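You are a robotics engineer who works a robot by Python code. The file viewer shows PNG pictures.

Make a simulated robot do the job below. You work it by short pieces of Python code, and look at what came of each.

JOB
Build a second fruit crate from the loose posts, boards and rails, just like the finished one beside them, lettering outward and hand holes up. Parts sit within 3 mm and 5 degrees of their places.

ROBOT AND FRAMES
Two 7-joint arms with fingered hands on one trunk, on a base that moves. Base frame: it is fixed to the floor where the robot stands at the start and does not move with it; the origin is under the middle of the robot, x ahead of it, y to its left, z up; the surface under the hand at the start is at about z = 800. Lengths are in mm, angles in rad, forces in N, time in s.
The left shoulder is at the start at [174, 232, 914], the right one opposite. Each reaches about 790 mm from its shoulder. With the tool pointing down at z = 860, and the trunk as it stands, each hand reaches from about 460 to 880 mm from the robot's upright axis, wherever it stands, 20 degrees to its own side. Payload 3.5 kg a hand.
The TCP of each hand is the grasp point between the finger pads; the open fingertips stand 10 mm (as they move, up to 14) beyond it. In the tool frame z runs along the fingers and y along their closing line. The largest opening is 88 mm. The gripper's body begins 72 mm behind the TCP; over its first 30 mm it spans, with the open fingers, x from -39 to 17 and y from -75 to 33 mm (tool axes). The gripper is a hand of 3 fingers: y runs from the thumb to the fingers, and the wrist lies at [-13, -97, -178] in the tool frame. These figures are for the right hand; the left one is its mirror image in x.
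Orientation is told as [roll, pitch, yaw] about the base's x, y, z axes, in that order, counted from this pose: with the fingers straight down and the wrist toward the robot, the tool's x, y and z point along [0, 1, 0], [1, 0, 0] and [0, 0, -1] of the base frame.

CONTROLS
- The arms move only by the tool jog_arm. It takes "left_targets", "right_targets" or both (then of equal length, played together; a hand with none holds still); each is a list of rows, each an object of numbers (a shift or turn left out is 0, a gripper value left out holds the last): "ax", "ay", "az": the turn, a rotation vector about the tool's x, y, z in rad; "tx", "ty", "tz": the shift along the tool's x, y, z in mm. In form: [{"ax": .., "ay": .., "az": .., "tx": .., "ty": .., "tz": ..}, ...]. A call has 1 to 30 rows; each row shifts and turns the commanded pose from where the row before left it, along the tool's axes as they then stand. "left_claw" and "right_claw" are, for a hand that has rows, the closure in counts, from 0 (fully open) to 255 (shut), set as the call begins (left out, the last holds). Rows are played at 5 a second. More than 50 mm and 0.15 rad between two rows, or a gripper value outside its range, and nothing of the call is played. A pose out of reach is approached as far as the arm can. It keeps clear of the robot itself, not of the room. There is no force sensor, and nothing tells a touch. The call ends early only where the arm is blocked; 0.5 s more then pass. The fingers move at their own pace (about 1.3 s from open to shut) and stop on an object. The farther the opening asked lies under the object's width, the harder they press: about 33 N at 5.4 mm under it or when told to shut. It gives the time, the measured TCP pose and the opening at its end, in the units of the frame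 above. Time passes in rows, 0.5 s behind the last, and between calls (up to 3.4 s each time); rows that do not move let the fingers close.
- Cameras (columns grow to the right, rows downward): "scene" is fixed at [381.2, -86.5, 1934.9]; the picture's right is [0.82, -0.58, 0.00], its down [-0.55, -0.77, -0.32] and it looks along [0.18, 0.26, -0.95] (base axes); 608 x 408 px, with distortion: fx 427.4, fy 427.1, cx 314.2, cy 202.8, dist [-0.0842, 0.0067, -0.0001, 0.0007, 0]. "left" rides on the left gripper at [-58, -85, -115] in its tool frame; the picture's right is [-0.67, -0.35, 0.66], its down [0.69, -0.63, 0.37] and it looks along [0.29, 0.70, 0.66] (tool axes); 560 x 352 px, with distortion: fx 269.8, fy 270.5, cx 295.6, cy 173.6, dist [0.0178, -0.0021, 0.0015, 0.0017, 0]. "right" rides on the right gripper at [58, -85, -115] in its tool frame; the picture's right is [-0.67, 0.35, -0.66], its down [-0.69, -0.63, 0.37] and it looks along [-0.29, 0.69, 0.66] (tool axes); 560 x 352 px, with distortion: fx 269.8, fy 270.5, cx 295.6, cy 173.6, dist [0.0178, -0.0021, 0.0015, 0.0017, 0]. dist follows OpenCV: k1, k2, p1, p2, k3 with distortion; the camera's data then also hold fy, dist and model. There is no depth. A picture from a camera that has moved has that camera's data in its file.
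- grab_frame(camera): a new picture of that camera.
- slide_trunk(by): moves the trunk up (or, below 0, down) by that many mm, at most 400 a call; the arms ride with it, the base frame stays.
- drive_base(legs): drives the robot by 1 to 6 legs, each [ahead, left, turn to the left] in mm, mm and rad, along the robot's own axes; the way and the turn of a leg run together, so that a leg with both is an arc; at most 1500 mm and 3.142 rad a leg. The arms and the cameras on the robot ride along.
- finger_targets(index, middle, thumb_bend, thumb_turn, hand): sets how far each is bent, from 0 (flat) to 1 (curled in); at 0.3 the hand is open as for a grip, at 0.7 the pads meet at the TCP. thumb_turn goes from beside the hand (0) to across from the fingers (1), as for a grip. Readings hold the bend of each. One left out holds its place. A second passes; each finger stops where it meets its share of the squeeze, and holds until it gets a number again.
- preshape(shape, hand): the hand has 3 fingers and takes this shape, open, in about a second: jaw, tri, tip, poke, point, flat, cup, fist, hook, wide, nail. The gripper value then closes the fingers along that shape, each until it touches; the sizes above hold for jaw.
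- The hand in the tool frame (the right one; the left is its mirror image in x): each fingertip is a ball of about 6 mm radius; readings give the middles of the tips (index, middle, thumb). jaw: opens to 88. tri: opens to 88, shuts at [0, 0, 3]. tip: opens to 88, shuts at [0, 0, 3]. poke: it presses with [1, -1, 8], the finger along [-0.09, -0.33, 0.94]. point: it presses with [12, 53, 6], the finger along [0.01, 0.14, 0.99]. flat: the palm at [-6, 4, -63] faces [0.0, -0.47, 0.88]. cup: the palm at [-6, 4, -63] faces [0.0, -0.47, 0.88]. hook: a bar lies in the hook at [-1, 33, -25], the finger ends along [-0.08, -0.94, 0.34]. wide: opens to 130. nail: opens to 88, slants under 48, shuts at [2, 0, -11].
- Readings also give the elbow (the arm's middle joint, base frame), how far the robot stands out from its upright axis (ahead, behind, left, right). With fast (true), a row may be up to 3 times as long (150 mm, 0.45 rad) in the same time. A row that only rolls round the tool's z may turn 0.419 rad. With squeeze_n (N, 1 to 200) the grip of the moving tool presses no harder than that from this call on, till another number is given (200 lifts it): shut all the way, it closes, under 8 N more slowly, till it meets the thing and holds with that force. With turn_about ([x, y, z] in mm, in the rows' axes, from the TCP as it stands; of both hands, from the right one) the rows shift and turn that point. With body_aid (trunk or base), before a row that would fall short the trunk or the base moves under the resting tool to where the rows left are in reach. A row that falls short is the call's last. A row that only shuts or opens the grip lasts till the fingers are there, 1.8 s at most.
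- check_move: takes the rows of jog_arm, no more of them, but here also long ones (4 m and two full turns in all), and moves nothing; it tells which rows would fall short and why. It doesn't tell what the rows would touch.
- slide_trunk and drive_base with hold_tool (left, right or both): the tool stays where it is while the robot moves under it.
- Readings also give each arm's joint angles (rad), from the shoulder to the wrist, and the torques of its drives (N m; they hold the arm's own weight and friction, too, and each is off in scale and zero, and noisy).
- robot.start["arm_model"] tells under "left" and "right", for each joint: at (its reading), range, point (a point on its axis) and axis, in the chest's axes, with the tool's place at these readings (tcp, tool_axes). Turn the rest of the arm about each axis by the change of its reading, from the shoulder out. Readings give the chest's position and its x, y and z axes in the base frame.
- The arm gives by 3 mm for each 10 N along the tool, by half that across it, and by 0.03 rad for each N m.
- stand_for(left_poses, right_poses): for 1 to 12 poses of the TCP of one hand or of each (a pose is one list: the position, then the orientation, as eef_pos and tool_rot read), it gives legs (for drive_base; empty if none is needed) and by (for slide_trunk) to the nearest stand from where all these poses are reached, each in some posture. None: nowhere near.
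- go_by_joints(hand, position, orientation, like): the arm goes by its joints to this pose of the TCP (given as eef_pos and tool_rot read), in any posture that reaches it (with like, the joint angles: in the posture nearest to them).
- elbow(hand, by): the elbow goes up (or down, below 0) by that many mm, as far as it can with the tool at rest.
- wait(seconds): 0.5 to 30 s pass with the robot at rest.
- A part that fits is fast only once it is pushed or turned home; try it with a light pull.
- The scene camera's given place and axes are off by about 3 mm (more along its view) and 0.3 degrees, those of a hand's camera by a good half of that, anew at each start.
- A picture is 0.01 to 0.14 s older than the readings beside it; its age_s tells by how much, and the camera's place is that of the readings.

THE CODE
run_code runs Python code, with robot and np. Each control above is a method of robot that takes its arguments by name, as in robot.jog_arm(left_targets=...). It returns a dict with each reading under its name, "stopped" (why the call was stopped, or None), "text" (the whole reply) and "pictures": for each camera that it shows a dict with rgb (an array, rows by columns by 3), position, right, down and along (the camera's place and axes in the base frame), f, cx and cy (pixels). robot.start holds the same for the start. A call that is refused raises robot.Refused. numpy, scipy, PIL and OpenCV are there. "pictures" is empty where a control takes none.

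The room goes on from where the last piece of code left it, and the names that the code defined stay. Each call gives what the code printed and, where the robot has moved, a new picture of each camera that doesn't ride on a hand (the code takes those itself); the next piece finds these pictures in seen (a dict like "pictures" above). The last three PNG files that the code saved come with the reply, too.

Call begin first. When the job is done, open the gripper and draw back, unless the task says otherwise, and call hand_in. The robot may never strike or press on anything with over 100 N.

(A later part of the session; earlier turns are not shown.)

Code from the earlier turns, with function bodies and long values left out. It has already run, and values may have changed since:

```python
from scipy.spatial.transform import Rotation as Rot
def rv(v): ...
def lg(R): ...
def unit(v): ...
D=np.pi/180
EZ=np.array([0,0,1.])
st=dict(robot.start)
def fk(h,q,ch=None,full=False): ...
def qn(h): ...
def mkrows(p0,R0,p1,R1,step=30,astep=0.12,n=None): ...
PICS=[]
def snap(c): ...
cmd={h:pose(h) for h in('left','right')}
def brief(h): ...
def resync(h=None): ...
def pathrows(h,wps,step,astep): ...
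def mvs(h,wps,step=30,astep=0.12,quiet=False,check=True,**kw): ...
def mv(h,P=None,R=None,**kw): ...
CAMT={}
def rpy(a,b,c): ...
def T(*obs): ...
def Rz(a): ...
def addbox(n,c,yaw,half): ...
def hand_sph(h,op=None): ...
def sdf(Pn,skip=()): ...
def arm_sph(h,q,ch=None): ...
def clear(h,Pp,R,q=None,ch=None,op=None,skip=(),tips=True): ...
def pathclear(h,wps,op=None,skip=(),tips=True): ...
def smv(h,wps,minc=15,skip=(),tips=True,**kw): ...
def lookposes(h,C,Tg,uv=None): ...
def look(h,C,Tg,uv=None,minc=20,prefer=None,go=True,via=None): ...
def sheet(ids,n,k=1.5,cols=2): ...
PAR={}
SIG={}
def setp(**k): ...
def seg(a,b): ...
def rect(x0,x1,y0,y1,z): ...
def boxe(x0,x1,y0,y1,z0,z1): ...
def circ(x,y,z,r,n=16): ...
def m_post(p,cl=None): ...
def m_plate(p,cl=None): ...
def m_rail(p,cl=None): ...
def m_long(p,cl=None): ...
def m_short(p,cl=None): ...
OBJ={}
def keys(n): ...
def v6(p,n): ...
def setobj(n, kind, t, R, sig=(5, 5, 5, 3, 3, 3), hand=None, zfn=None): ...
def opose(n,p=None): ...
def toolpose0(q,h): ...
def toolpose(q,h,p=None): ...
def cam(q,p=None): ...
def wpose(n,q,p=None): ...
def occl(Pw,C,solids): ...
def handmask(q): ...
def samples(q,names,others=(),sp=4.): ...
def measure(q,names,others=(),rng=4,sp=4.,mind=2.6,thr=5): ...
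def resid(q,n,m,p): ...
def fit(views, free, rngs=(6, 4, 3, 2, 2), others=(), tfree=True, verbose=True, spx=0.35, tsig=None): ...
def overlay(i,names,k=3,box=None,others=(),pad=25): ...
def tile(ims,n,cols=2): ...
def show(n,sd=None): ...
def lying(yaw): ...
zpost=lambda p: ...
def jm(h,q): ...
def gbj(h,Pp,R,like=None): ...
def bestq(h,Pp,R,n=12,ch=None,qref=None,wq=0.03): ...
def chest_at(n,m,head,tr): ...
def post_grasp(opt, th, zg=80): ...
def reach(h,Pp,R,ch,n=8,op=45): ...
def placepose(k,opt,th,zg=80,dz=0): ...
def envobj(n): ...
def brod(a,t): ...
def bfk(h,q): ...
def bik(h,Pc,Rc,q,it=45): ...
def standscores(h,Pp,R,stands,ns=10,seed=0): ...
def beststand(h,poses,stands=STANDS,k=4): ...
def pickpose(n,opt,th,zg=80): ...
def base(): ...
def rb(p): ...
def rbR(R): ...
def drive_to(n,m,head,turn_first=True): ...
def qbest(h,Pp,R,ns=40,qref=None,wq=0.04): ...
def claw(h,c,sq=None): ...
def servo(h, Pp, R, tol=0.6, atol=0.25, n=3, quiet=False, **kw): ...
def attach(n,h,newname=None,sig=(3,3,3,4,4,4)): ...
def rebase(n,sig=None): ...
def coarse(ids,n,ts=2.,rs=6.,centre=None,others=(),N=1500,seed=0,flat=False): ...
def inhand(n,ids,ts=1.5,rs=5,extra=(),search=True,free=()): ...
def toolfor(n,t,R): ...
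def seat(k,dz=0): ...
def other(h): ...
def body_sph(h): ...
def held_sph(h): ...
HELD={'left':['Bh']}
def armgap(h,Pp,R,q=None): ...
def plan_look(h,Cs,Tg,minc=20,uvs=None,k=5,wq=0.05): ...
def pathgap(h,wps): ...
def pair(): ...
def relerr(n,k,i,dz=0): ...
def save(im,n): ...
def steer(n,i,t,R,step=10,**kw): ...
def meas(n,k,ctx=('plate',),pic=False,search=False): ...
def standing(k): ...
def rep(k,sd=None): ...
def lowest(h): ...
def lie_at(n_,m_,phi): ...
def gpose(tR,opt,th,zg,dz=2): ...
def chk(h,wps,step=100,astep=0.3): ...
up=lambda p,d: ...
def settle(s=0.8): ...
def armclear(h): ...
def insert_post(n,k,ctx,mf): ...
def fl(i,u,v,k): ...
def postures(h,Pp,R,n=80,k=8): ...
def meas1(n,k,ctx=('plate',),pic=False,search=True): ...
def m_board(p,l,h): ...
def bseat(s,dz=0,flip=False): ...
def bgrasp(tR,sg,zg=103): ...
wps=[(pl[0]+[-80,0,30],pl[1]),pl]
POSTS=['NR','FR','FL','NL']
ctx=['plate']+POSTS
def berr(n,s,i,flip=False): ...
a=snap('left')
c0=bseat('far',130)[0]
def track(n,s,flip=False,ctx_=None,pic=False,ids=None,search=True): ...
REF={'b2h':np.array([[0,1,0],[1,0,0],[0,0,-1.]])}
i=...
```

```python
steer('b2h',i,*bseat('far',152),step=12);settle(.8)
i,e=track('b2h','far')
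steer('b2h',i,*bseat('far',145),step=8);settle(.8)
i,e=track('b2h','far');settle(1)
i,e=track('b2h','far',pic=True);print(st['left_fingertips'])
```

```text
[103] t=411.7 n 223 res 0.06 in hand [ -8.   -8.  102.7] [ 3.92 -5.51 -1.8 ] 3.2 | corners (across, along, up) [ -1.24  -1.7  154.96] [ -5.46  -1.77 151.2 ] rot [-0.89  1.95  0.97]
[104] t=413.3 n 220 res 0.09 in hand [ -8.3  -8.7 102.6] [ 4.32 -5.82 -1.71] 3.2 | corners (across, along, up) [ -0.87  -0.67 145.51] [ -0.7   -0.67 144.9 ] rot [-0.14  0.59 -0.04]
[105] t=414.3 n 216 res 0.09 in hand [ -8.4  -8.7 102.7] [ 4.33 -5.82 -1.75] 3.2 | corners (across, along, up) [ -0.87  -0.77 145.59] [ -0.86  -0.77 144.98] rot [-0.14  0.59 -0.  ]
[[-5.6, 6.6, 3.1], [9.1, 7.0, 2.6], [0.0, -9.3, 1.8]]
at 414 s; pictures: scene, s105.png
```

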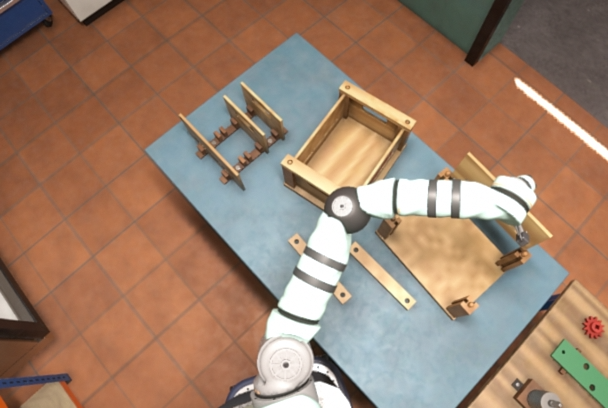

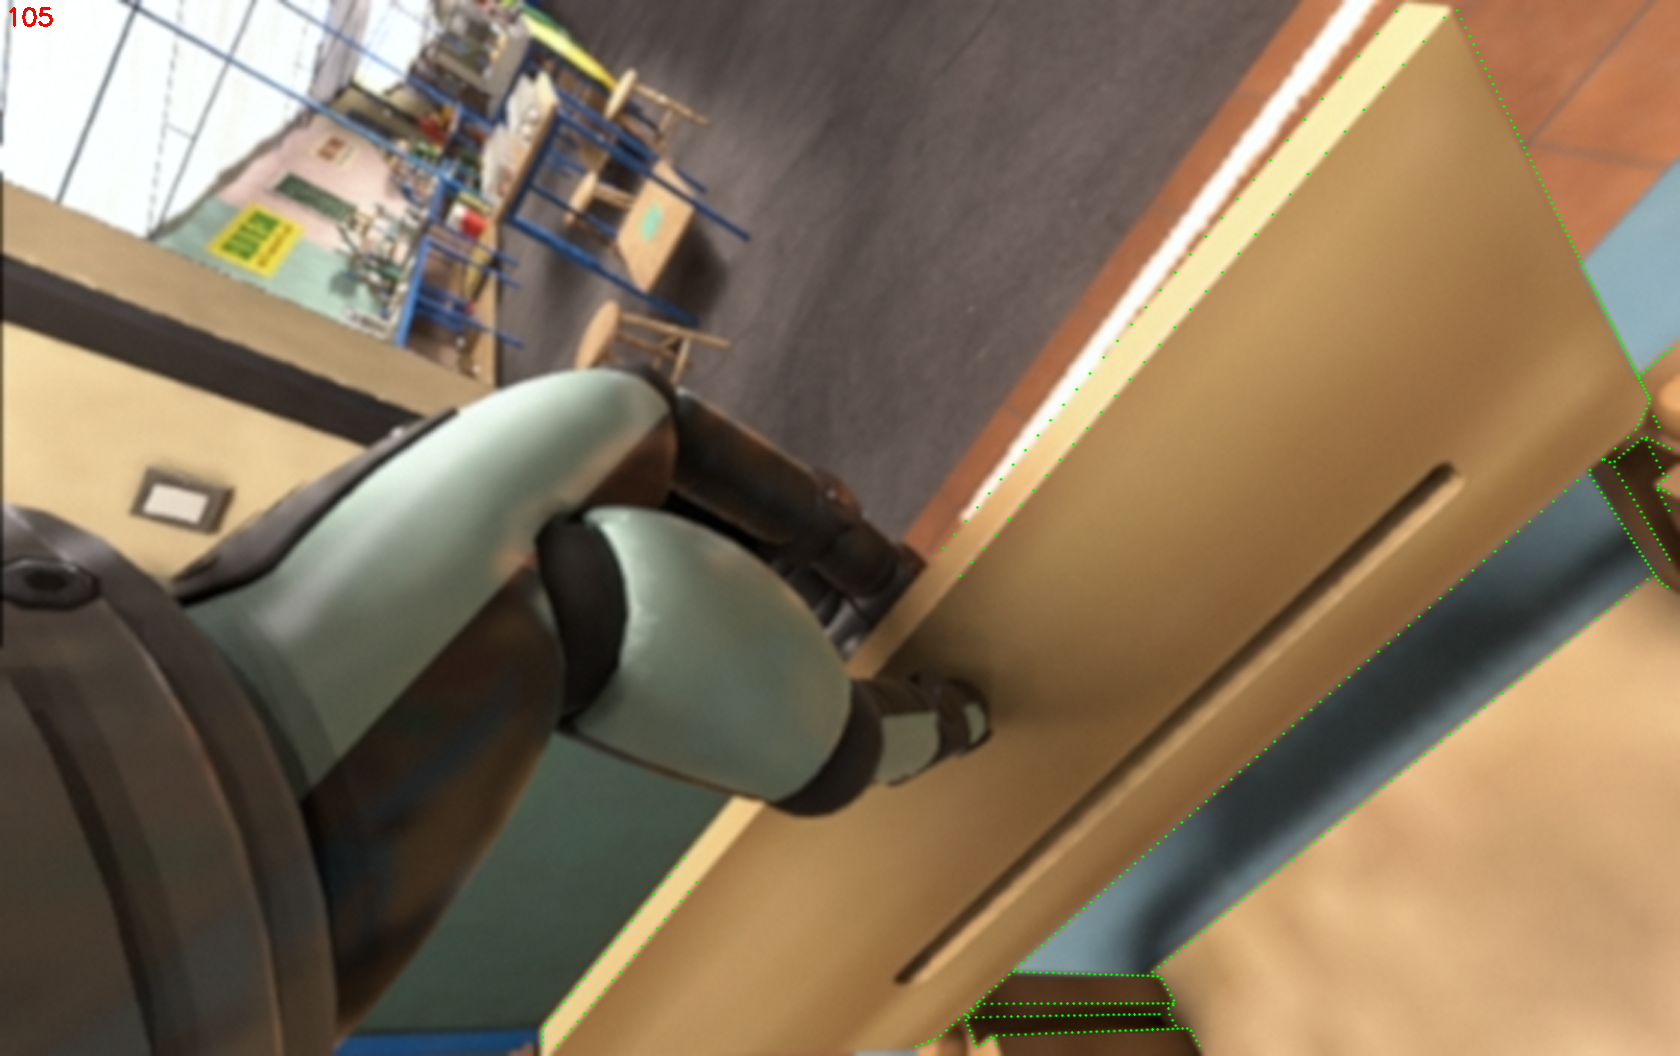

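```python
LK=plan_look('right',[[740,-380,1010],[700,-330,1030],[700,-380,1040],[660,-330,1020],[620,-250,1030]],c0+EZ*20,minc=35,k=8)
```

```text
0.39 [ 768. -251.  986.] [-29. -18.  45.] [ 1.77  0.29 -1.11  1.43  0.99 -1.26  0.83] [ 620. -250. 1030.] (280, 70) (np.float64(37.9), 'NR') 87
0.39 [ 756. -244. 1088.] [-146.   38.   75.] [ 1.7   0.52 -1.33  1.63  2.41  0.47  2.46] [ 700. -380. 1040.] (280, 70) (np.float64(63.5), 'NR') 97
0.39 [ 774. -250. 1013.] [-48. -11.  54.] [ 1.89  0.27 -1.21  1.42  0.93 -1.31  0.7 ] [ 620. -250. 1030.] (280, 70) (np.float64(62.3), 'NR') 81
0.38 [ 774. -250. 1013.] [-48. -11.  54.] [ 1.83  0.25 -1.14  1.42  0.9  -1.35  0.65] [ 620. -250. 1030.] (280, 70) (np.float64(62.3), 'NR') 81
0.38 [ 774. -241. 1040.] [-66.  -3.  60.] [ 2.    0.24 -1.33  1.43  0.86 -1.35  0.59] [ 620. -250. 1030.] (280, 70) (np.float64(87.3), 'NR') 84
0.38 [ 774. -241. 1040.] [-66.  -3.  60.] [ 1.94  0.23 -1.25  1.43  0.82 -1.39  0.53] [ 620. -250. 1030.] (280, 70) (np.float64(87.3), 'NR') 84
0.37 [ 774. -241. 1040.] [-66.  -3.  60.] [ 1.89  0.21 -1.2   1.42  0.8  -1.41  0.49] [ 620. -250. 1030.] (280, 70) (np.float64(87.3), 'NR') 84
0.37 [ 768. -200. 1079.] [-144.   37.   70.] [ 1.79  0.35 -1.41  1.5   2.44  0.66  2.4 ] [ 700. -330. 1030.] (280, 70) (np.float64(51.3), 'NR') 86
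at 414 s; pictures: none, as the robot has not moved
```

```python
o=LK[2];pr=o[1]+[-20,-20,10]
wps=[(pr+[-90,-80,90],o[2]),(pr,o[2])]
print(chk('right',wps,step=40,astep=0.14),pathclear('right',wps),pathgap('right',wps))
smv('right',wps,step=40,astep=0.14);settle(1);print(armclear('right'),pathgap('left',[(cmd['left'][0]-EZ*146,None)]))
i,j=pair();i,e=track('b2h','far',ids=[i,j])
sd=fit([(k,['b2h']+ctx) for k in(i,j)],['b2h','Ll','Lh','Bt','Bcy','Bcz']+POSTS,rngs=(3,2,2))
print({k:(round(PAR[k],2),round(float(sd[k]),2)) for k in ['Bt','Lh','Ll','Bcy','Bcz']});e=berr('b2h','far',i)
for k in POSTS:rep(k)
save(overlay(j,['b2h']+ctx,3.5),'r%d'%j)
```

```text
every row is in reach (16 rows) (np.float64(75.0), 'NR', 0) 106
right pos [ 752.9 -271.2 1022.7] rpy [-47.7 -11.4  53.9] dev [-0.6 -1.1 -0.4] [0.07 0.04 0.14] open 66.8 q [ 1.73  0.28 -0.97  1.6   0.92 -1.56  0.62] stop None
(131, 'stuff', 7) 59
[106, 107] t=419.5 n 217 res 0.14 in hand [ -6.4  -9.9 103.8] [ 5.09 -4.66 -3.2 ] 2.4 | corners (across, along, up) [  1.77   2.26 141.84] [ -4.66   2.14 145.86] rot [0.92 1.32 1.51]
106/b2h:n215 m0.05 106/plate:n57 m0.08 106/FR:n35 m0.18 106/FL:n50 m0.17 107/b2h:n54 m0.12 107/plate:n36 m0.06 107/NR:n140 m0.12 107/FR:n67 m0.10
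{'Bt': (7.53, 0.14), 'Lh': (117.4, 0.34), 'Ll': (246.38, 2.41), 'Bcy': (3.78, 0.59), 'Bcz': (6.29, 1.01)}
corners (across, along, up) [  2.14   2.13 142.36] [ -5.82   1.94 147.67] rot [1.21 1.79 1.87]
NR base off [ 0.17 -0.4   0.52] top off [-0.26 -0.33  0.52] rot [-0.04 -0.2  -0.1 ]
FR base off [ 0.03 -0.15 -0.46] top off [ 0.31 -0.17 -0.46] rot [0.01 0.13 1.24]
FL base off [ 0.13 -0.01 -0.83] top off [ 0.94  0.38 -0.84] rot [-0.19  0.38 -0.88]
NL base off [0. 0. 0.] top off [0. 0. 0.] rot [0. 0. 0.]
at 420 s; pictures: scene, r107.png
```

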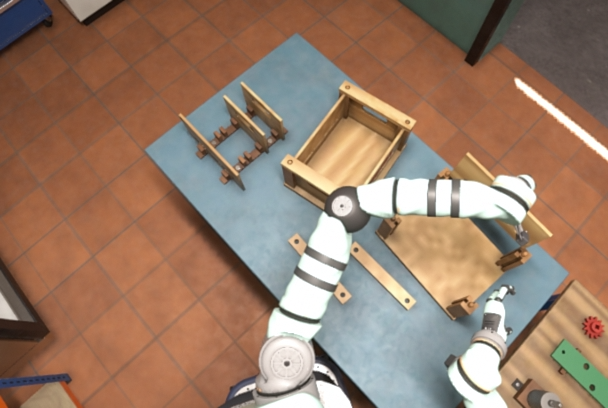

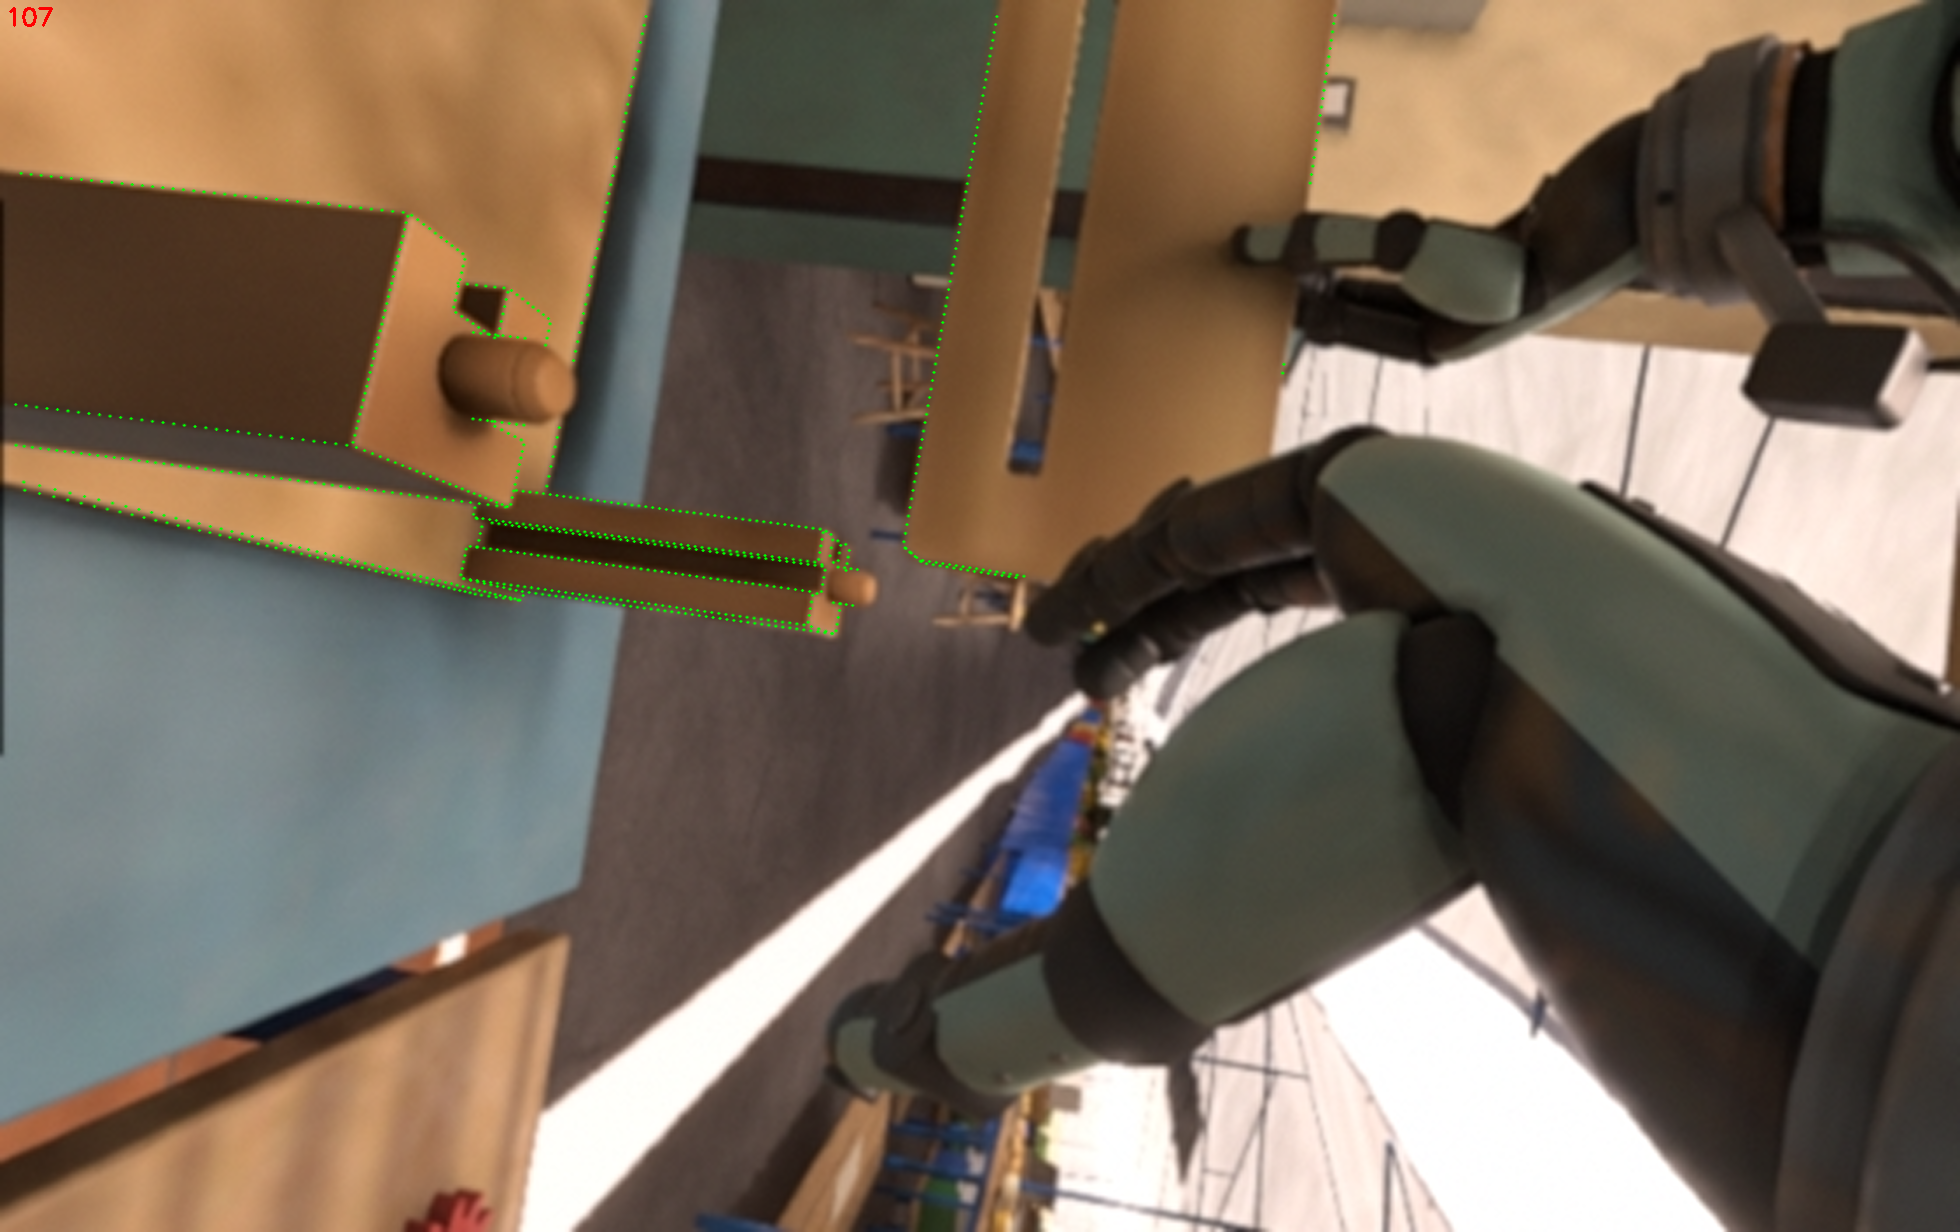

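```python
def aim(h,Tg,uv,dC=(0,0,0),roll=0):
    p,R=cmd[h];ct,cr=CAMT[h];C=p+R@ct+np.array(dC,float);d=R@(unit([(uv[0]-295.6)/270,(uv[1]-173.6)/270,1])@cr);w=unit(np.array(Tg,float)-C)
    R1=rv(w*roll*D)@Rot.align_vectors([w],[d])[0].as_matrix()@R;return C-R1@ct,R1
for dC in([-40,30,10],[-20,20,10],[-60,40,0]):
    w=aim('right',c0,(150,160),dC);print(w[0],chk('right',[w]),pathclear('right',[w]),pathgap('right',[w]))
```

```text
[ 708.04 -206.56 1078.67] every row is in reach (2 rows) (np.float64(80.5), 'NR', 2) 85
[ 726.98 -210.68 1076.58] every row is in reach (2 rows) (np.float64(80.7), 'NR', 2) 74
[ 688.01 -202.2  1074.3 ] every row is in reach (2 rows) (np.float64(78.5), 'NR', 2) 100
at 420 s; pictures: scene
```

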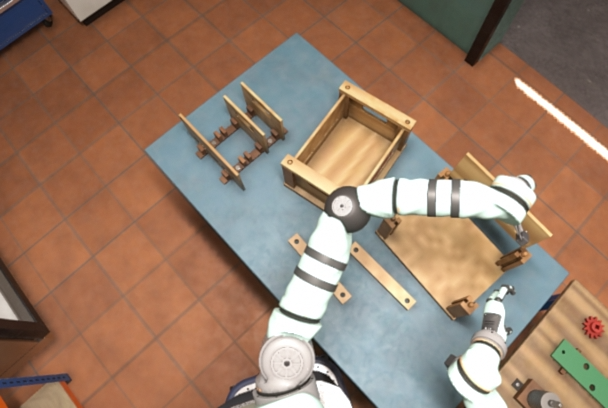

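```python
smv('right',[aim('right',c0,(150,160),[-60,40,0])]);settle(1);print(pathgap('left',[(cmd['left'][0]-EZ*146,None)]))
for k in POSTS: standing(k);SIG.update(dict(zip(keys(k),(.5,.5,.4,.3,.3,1.2))))
i,j=pair();i,e=track('b2h','far',ids=[i,j])
sd=fit([(k,['b2h']+ctx) for k in(i,j)],['b2h','Ll','Lh','Bt','Bcy','Bcz']+POSTS,rngs=(3,2,2))
print({k:(round(PAR[k],2),round(float(sd[k]),2)) for k in ['Bt','Lh','Ll','Bcy','Bcz']});e=berr('b2h','far',i);show('b2h',sd)
for k in POSTS:rep(k)
save(overlay(j,['b2h']+ctx,5,(0,0,380,352)),'r%d'%j)
```

```text
right pos [ 685.5 -205.  1074.9] rpy [-59.1 -29.2  68.9] dev [-2.5 -2.8  0.6] [ 0.05  0.36 -0.04] open 66.8 q [ 1.67  0.24 -0.97  1.89  0.54 -1.48  0.75] stop None
69
[108, 109] t=421.8 n 219 res 0.07 in hand [ -6.1 -10.5 102.5] [ 5.51 -4.31 -3.53] 2.4 | corners (across, along, up) [  1.88   2.42 142.41] [ -6.39   2.22 147.87] rot [1.24 1.7  1.94]
108/b2h:n217 m0.05 108/plate:n55 m0.09 108/FR:n35 m0.19 108/FL:n55 m0.15 109/b2h:n147 m0.18 109/plate:n54 m0.05 109/NR:n43 m0.14 109/FR:n151 m0.17 109/FL:n179 m0.10
{'Bt': (7.54, 0.14), 'Lh': (117.5, 0.27), 'Ll': (248.46, 0.38), 'Bcy': (2.97, 0.63), 'Bcz': (6.12, 1.36)}
corners (across, along, up) [  2.16   3.15 142.14] [ -5.97   2.96 147.65] rot [1.24 1.73 1.89]
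b2h t [ -5.15 -10.37 102.79] x [0.058, 0.994, 0.098] z [0.078, 0.093, -0.993] yaw 86.69 d [ 1.06  0.16 -0.2  -0.27 -0.03  0.03] sd [0.19 0.17 0.35 0.12 0.08 0.07]
NR base off [ 0.02 -0.06  0.03] top off [ 0.36 -0.1   0.03] rot [0.02 0.16 0.26]
FR base off [ 0.27 -0.2  -0.29] top off [ 0.1  -0.18 -0.29] rot [-0.01 -0.08  0.92]
FL base off [ 0.12 -0.33 -0.  ] top off [ 0.52 -0.3  -0.  ] rot [-0.02  0.19 -0.64]
NL base off [0. 0. 0.] top off [0. 0. 0.] rot [0. 0. 0.]
at 422 s; pictures: scene, r109.png
```

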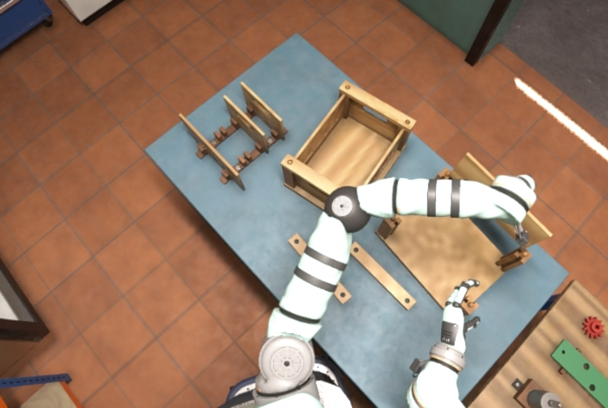

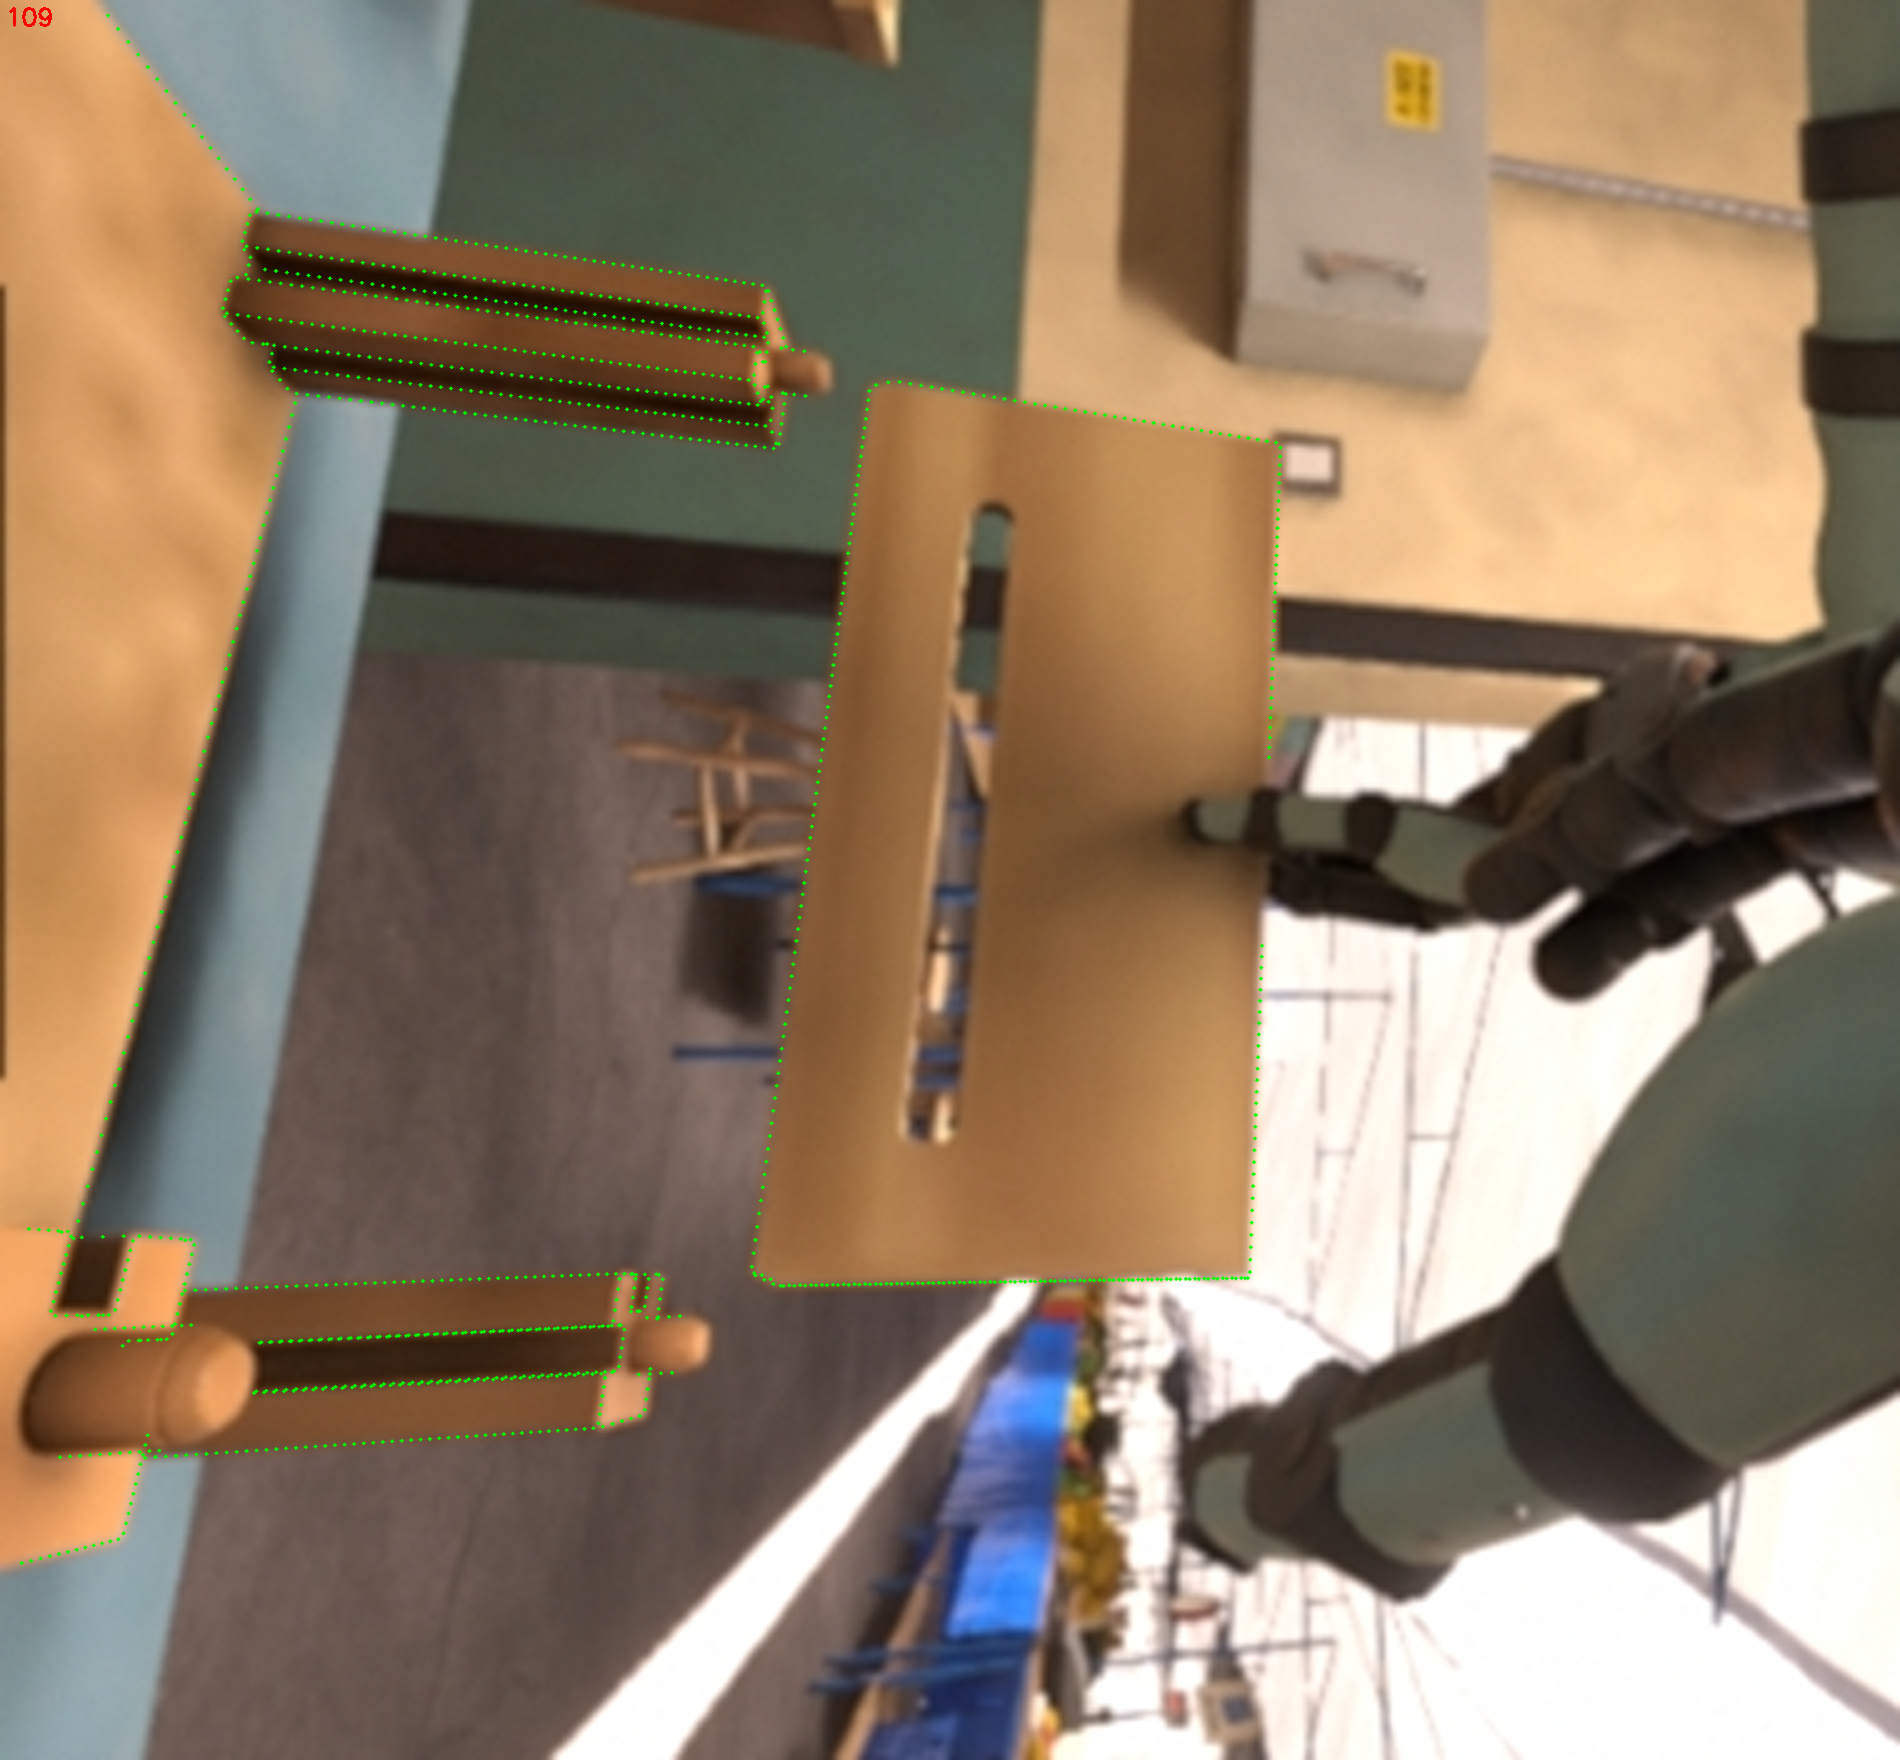

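```python
setp(Ll=248.3,Sl=168.2,Lh=117.6,Bcy=3,Bcz=6,Bt=7.5)
def bsteer(n,i,s,dz,flip=False,gy=0.5,step=6,off=(0,0)):
    # gy: how much of the lean about the long axis is taken out
    t,R=wpose(n,PICS[i]);t0,R0=bseat(s,dz,flip);w=lg(R0.T@R);steer(n,i,t0+R0@np.array([off[0],off[1],0]),R0@rv([0,w[1]*(1-gy),0]),step=step)
def tr2(n,s,flip=False,pic=False): return track(n,s,flip,ids=list(pair()) if OBJ[n]['hand']=='left' else list(pair())[::-1],pic=pic)
bsteer('b2h',i,'far',140);settle(.6);i,e=tr2('b2h','far')
for k in range(4):
    dz=126 if np.abs(e[:,:2]).max()<2 else 140
    bsteer('b2h',i,'far',dz,gy=0.3);settle(.6);i,e=tr2('b2h','far')
    if dz==126 and np.abs(e[:,:2]).max()<0.9:break
```

```text
[110, 111] t=423.5 n 213 res 0.05 in hand [ -5.  -10.5 102.8] [ 5.49 -4.2  -3.59] 2.4 | corners (across, along, up) [ -0.79  -0.38 139.71] [ -0.58  -0.38 139.69] rot [-0.    0.93 -0.05]
[112, 113] t=424.9 n 219 res 0.06 in hand [ -2.7  -9.8 102.9] [ 4.91 -3.25 -1.77] 2.9 | corners (across, along, up) [ -4.66   1.44 125.14] [  3.33   1.28 129.32] rot [ 0.97  0.38 -1.84]
[114, 115] t=426.6 n 218 res 0.05 in hand [ -2.9  -9.9 102.8] [ 4.92 -3.39 -1.47] 2.9 | corners (across, along, up) [  0.26   0.54 138.36] [  1.76   0.53 139.66] rot [ 0.3   0.01 -0.35]
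[116, 117] t=428.0 n 225 res 0.05 in hand [ -3.4  -9.8 103. ] [ 4.98 -3.75 -0.51] 2.9 | corners (across, along, up) [ -2.45   0.05 126.74] [  1.09   0.02 124.93] rot [-0.42 -0.03 -0.82]
[118, 119] t=429.7 n 222 res 0.05 in hand [ -3.3  -9.8 102.9] [ 4.96 -3.68 -0.36] 2.9 | corners (across, along, up) [ -0.92  -0.7  141.07] [  1.08  -0.71 139.3 ] rot [-0.41  0.08 -0.46]
at 430 s; pictures: scene
```

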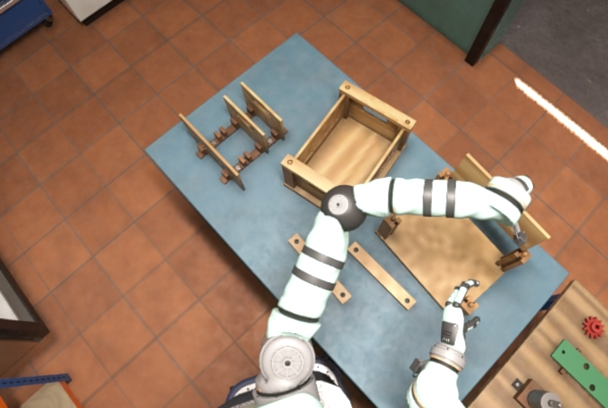

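```python
def align_board(n,s,i,e,flip=False,trk=None,N=8,tol=0.9):
    trk=trk or tr2
    for k in range(N):
        if e[:,2].max()<129 and np.abs(e[:,0]).max()<tol and np.abs(e[:,1]).max()<1.6: return i,e,True
        if e[:,2].min()>133 and np.abs(e[:,1]).max()>2.5: dz=140
        else: dz=125
        bsteer(n,i,s,dz,flip,gy=0.3);settle(.5);i,e=trk(n,s,flip)
    return i,e,False
i,e,ok=align_board('b2h','far',i,e)
if ok:
    bsteer('b2h',i,'far',108,gy=0.3,step=5);settle(.5);i,e=tr2('b2h','far',pic=True);brief('left')
```

```text
[120, 121] t=431.0 n 223 res 0.05 in hand [ -3.4  -9.8 102.9] [ 4.93 -3.82 -0.31] 2.9 | corners (across, along, up) [  0.6   -1.66 125.99] [  0.65  -1.66 125.29] rot [-0.16 -0.19 -0.01]
[122, 123] t=432.0 n 223 res 0.05 in hand [ -4.1  -9.8 102.9] [ 4.95 -4.18 -0.28] 2.9 | corners (across, along, up) [ -0.99   0.97 124.03] [ -0.76   0.97 124.59] rot [ 0.13 -0.01 -0.05]
[124, 125] t=432.9 n 223 res 0.05 in hand [ -3.7  -9.7 102.9] [ 4.87 -3.97 -0.28] 2.9 | corners (across, along, up) [  0.39   1.26 124.05] [  0.65   1.25 125.48] rot [ 0.33 -0.07 -0.06]
[126, 127] t=434.7 n 222 res 0.05 in hand [ -5.4 -10.5 102.9] [ 5.39 -4.96 -0.04] 2.1 | corners (across, along, up) [ -0.12  -1.66 110.24] [ -0.02  -1.71 104.94] rot [-1.22  0.62 -0.03]
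left pos [ 902.7  -82.7 1029.8] rpy [ 3.9 -4.6  3.4] dev [ 0.5 -0.6 -0.3] [0.04 0.04 0.19] open 2.1 q [ 1.75  1.35 -1.16  1.43  1.64 -1.6   1.32] stop None
at 435 s; pictures: scene, s126.png
```

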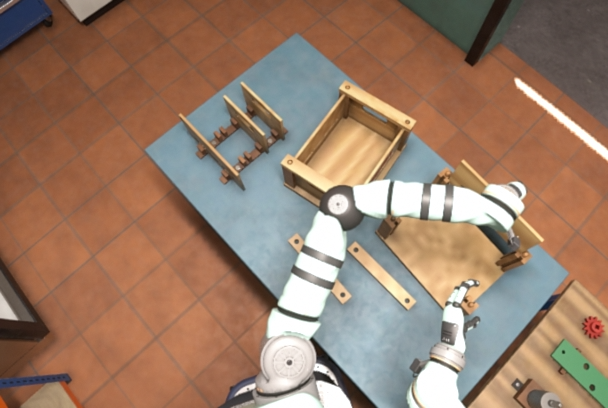

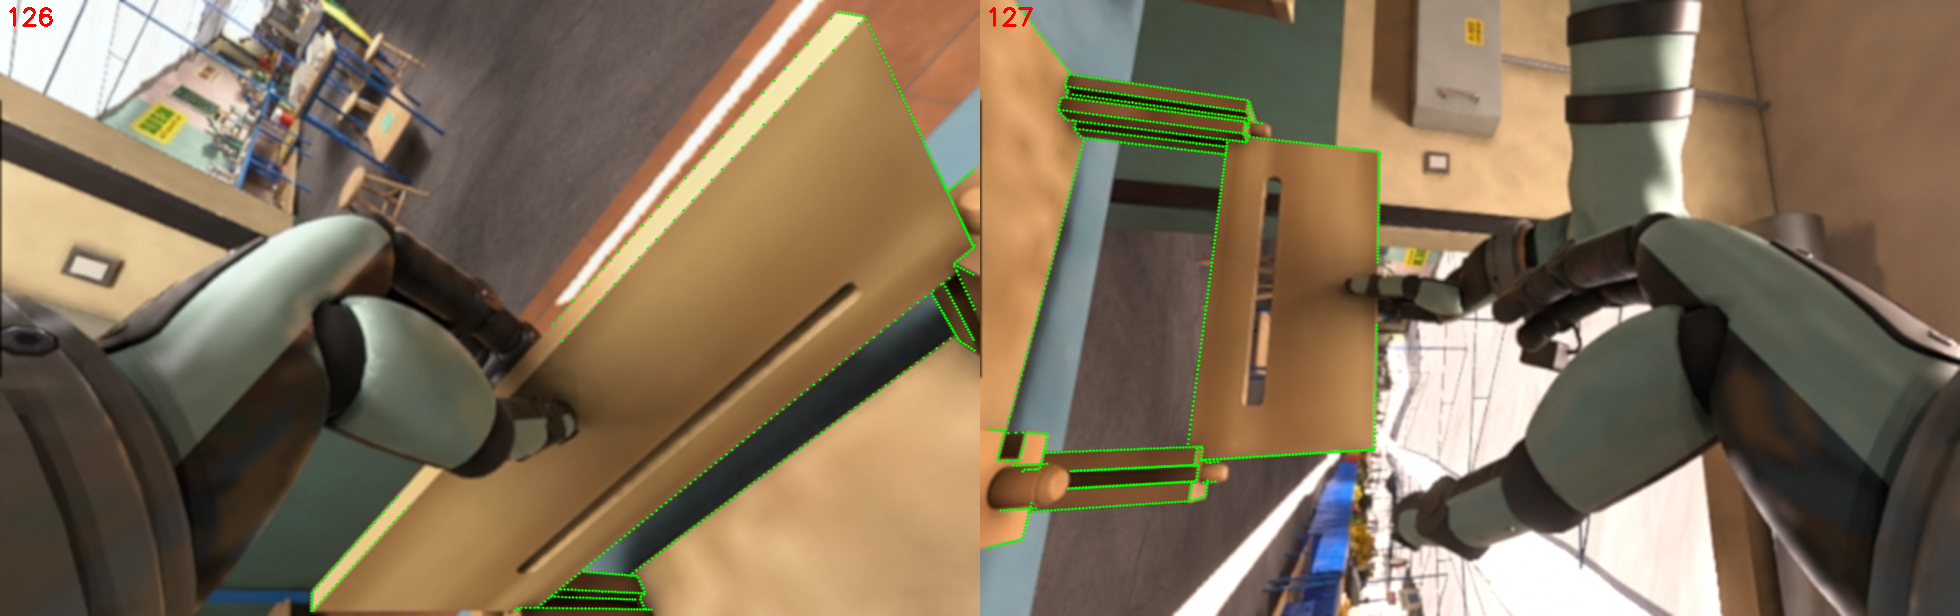

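```python
def slide_board(n,s,i,e,flip=False,trk=None,steps=(92,68,40,15,2)):
    trk=trk or tr2
    for dz in steps:
        if dz>=e[:,2].mean()-3: continue
        bsteer(n,i,s,dz,flip,gy=0.6,step=7);settle(.5);i,e=trk(n,s,flip)
        if abs(e[:,2].mean()-dz)>4 or np.abs(e[:,:2]).max()>3.5 or abs(e[0,2]-e[1,2])>9: return i,e,False
    return i,e,True
i,e,ok=slide_board('b2h','far',i,e);print(ok);brief('left')
tile([overlay(k,['b2h']+ctx,1.75) for k in(i,i+1)],'s%d'%i)
```

```text
[128, 129] t=436.3 n 220 res 0.06 in hand [ -5.3 -10.3 103. ] [ 5.28 -4.87  0.06] 2.0 | corners (across, along, up) [-0.56 -0.9  91.71] [-0.36 -0.9  92.12] rot [ 0.09 -0.01 -0.05]
[130, 131] t=438.1 n 211 res 0.05 in hand [ -5.6 -10.3 102.8] [ 5.25 -4.91 -0.08] 2.8 | corners (across, along, up) [ 0.59  0.17 68.08] [ 0.4   0.17 68.  ] rot [-0.02 -0.    0.04]
[132, 133] t=440.0 n 203 res 0.06 in hand [ -5.4 -10.2 102.8] [ 5.16 -4.84 -0.11] 2.8 | corners (across, along, up) [ 0.77 -0.57 38.83] [ 0.03 -0.57 39.33] rot [ 0.12 -0.05  0.17]
[134, 135] t=441.7 n 197 res 0.15 in hand [ -5.2 -13.5 102.6] [ 6.82 -4.73  0.  ] 2.8 | corners (across, along, up) [-3.93 -0.09 14.46] [-4.41 -0.09 15.28] rot [0.19 1.64 0.11]
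False
left pos [901.  -82.9 937.2] rpy [ 4.9 -5.2  3.3] dev [-0.2 -1.8 -1.2] [ 0.05 -0.15  0.3 ] open 2.8 q [ 1.57  1.35 -1.19  1.54  1.44 -1.42  1.41] stop None
at 442 s; pictures: scene, s134.png
```

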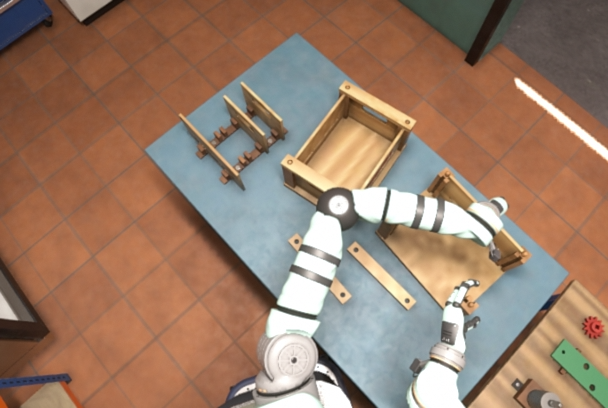

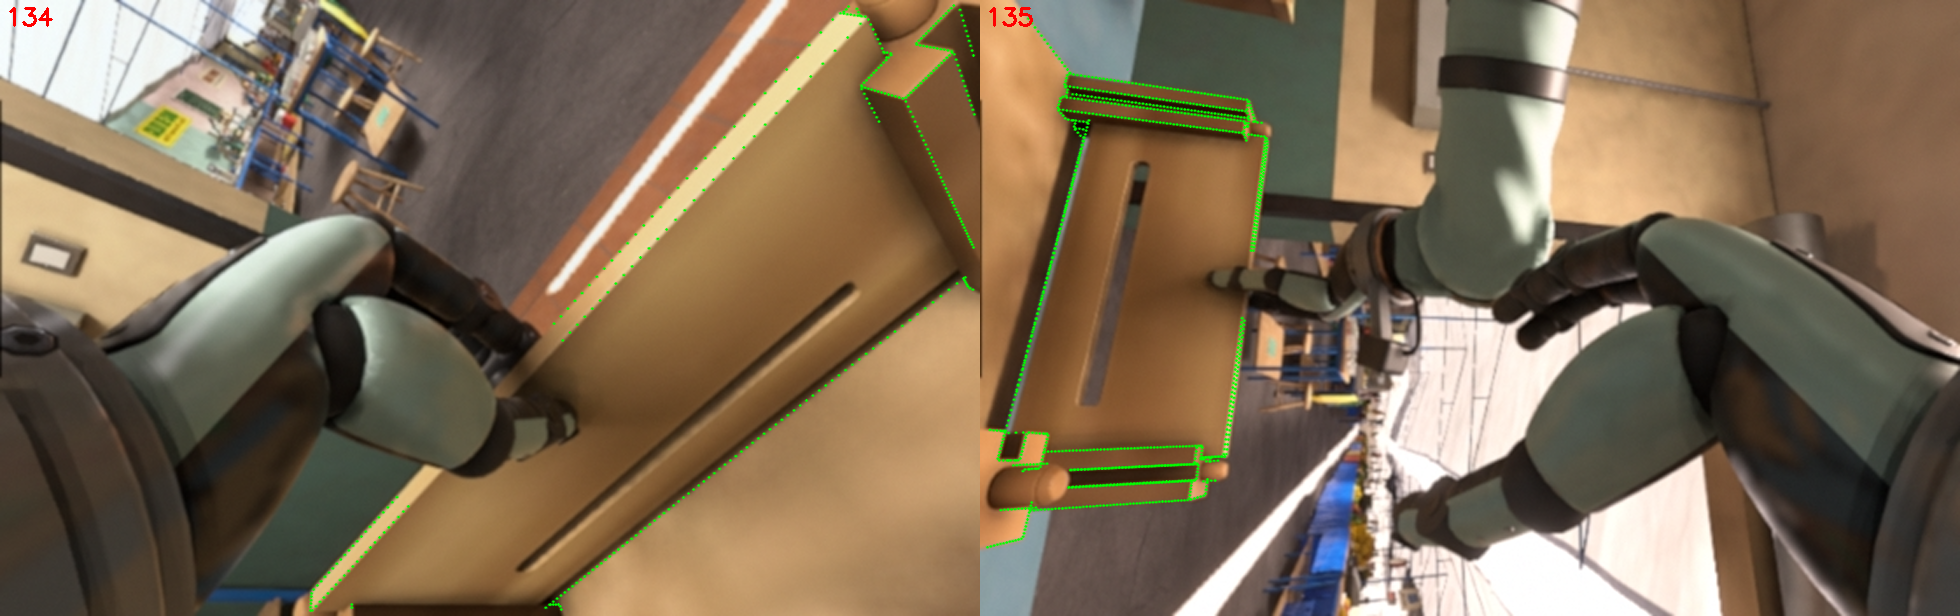

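```python
def placed(n,s,flip=False):
    t,R=bseat(s,0,flip);setobj('S'+s,OBJ[n]['kind'],t,R,(.7,1,3,.7,.4,.3));envobj('S'+s);return 'S'+s
def brep(s,flip=False):
    n='S'+s;t,R=opose(n);t0,R0=bseat(s,0,flip);l=PAR['Ll' if OBJ[n]['kind']=='long' else 'Sl']/2
    print(n,'top corners off',[(R0.T@(t+R@np.array([0,y,117.6])-t0-R0@np.array([0,y,117.6]))).round(2) for y in(-l,l)],'rot',np.degrees(lg(R0.T@R)).round(2))
mv('left',cmd['left'][0]-EZ*16,step=4);settle(.5)
claw('left',165);settle(.6);HELD['left']=[]
mv('left',cmd['left'][0]+EZ*60,step=15);settle(.7)
i,j=pair();n=placed('b2h','far');fit([(k,[n]+ctx) for k in(i,j)],[n],rngs=(3,2,2));brep('far')
tile([overlay(k,[n]+ctx,1.75) for k in(i,j)],'s%d'%i)
```

```text
left pos [902.4 -81.1 922.3] rpy [ 4.8 -5.3  3.3] dev [ 1.2 -0.  -0.1] [-0.06 -0.27  0.29] open 2.8 q [ 1.54  1.34 -1.2   1.54  1.41 -1.39  1.41] stop None
left opening 27.9 [[-5.3, 21.6, 3.5], [9.1, 22.3, 2.5], [0.0, -22.4, 2.1]] [0.55, 0.56, 0.57, 1.0] None
left pos [901.6 -81.9 981.4] rpy [ 4.8 -5.3  3.3] dev [ 0.4 -0.8 -1. ] [-0.06 -0.27  0.29] open 27.9 q [ 1.64  1.35 -1.16  1.5   1.53 -1.52  1.37] stop None
136/Sfar:n183 m0.07 136/FR:n68 m0.22 136/FL:n38 m0.14 137/Sfar:n43 m0.05 137/plate:n10 m0.08 137/NR:n42 m0.13 137/FR:n134 m0.20 137/FL:n127 m0.11
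Sfar top corners off [array([ 0.62, -0.32, -0.27]), array([ 0.3 , -0.32, -0.08])] rot [0.04 0.05 0.07]
at 447 s; pictures: scene, s136.png
```

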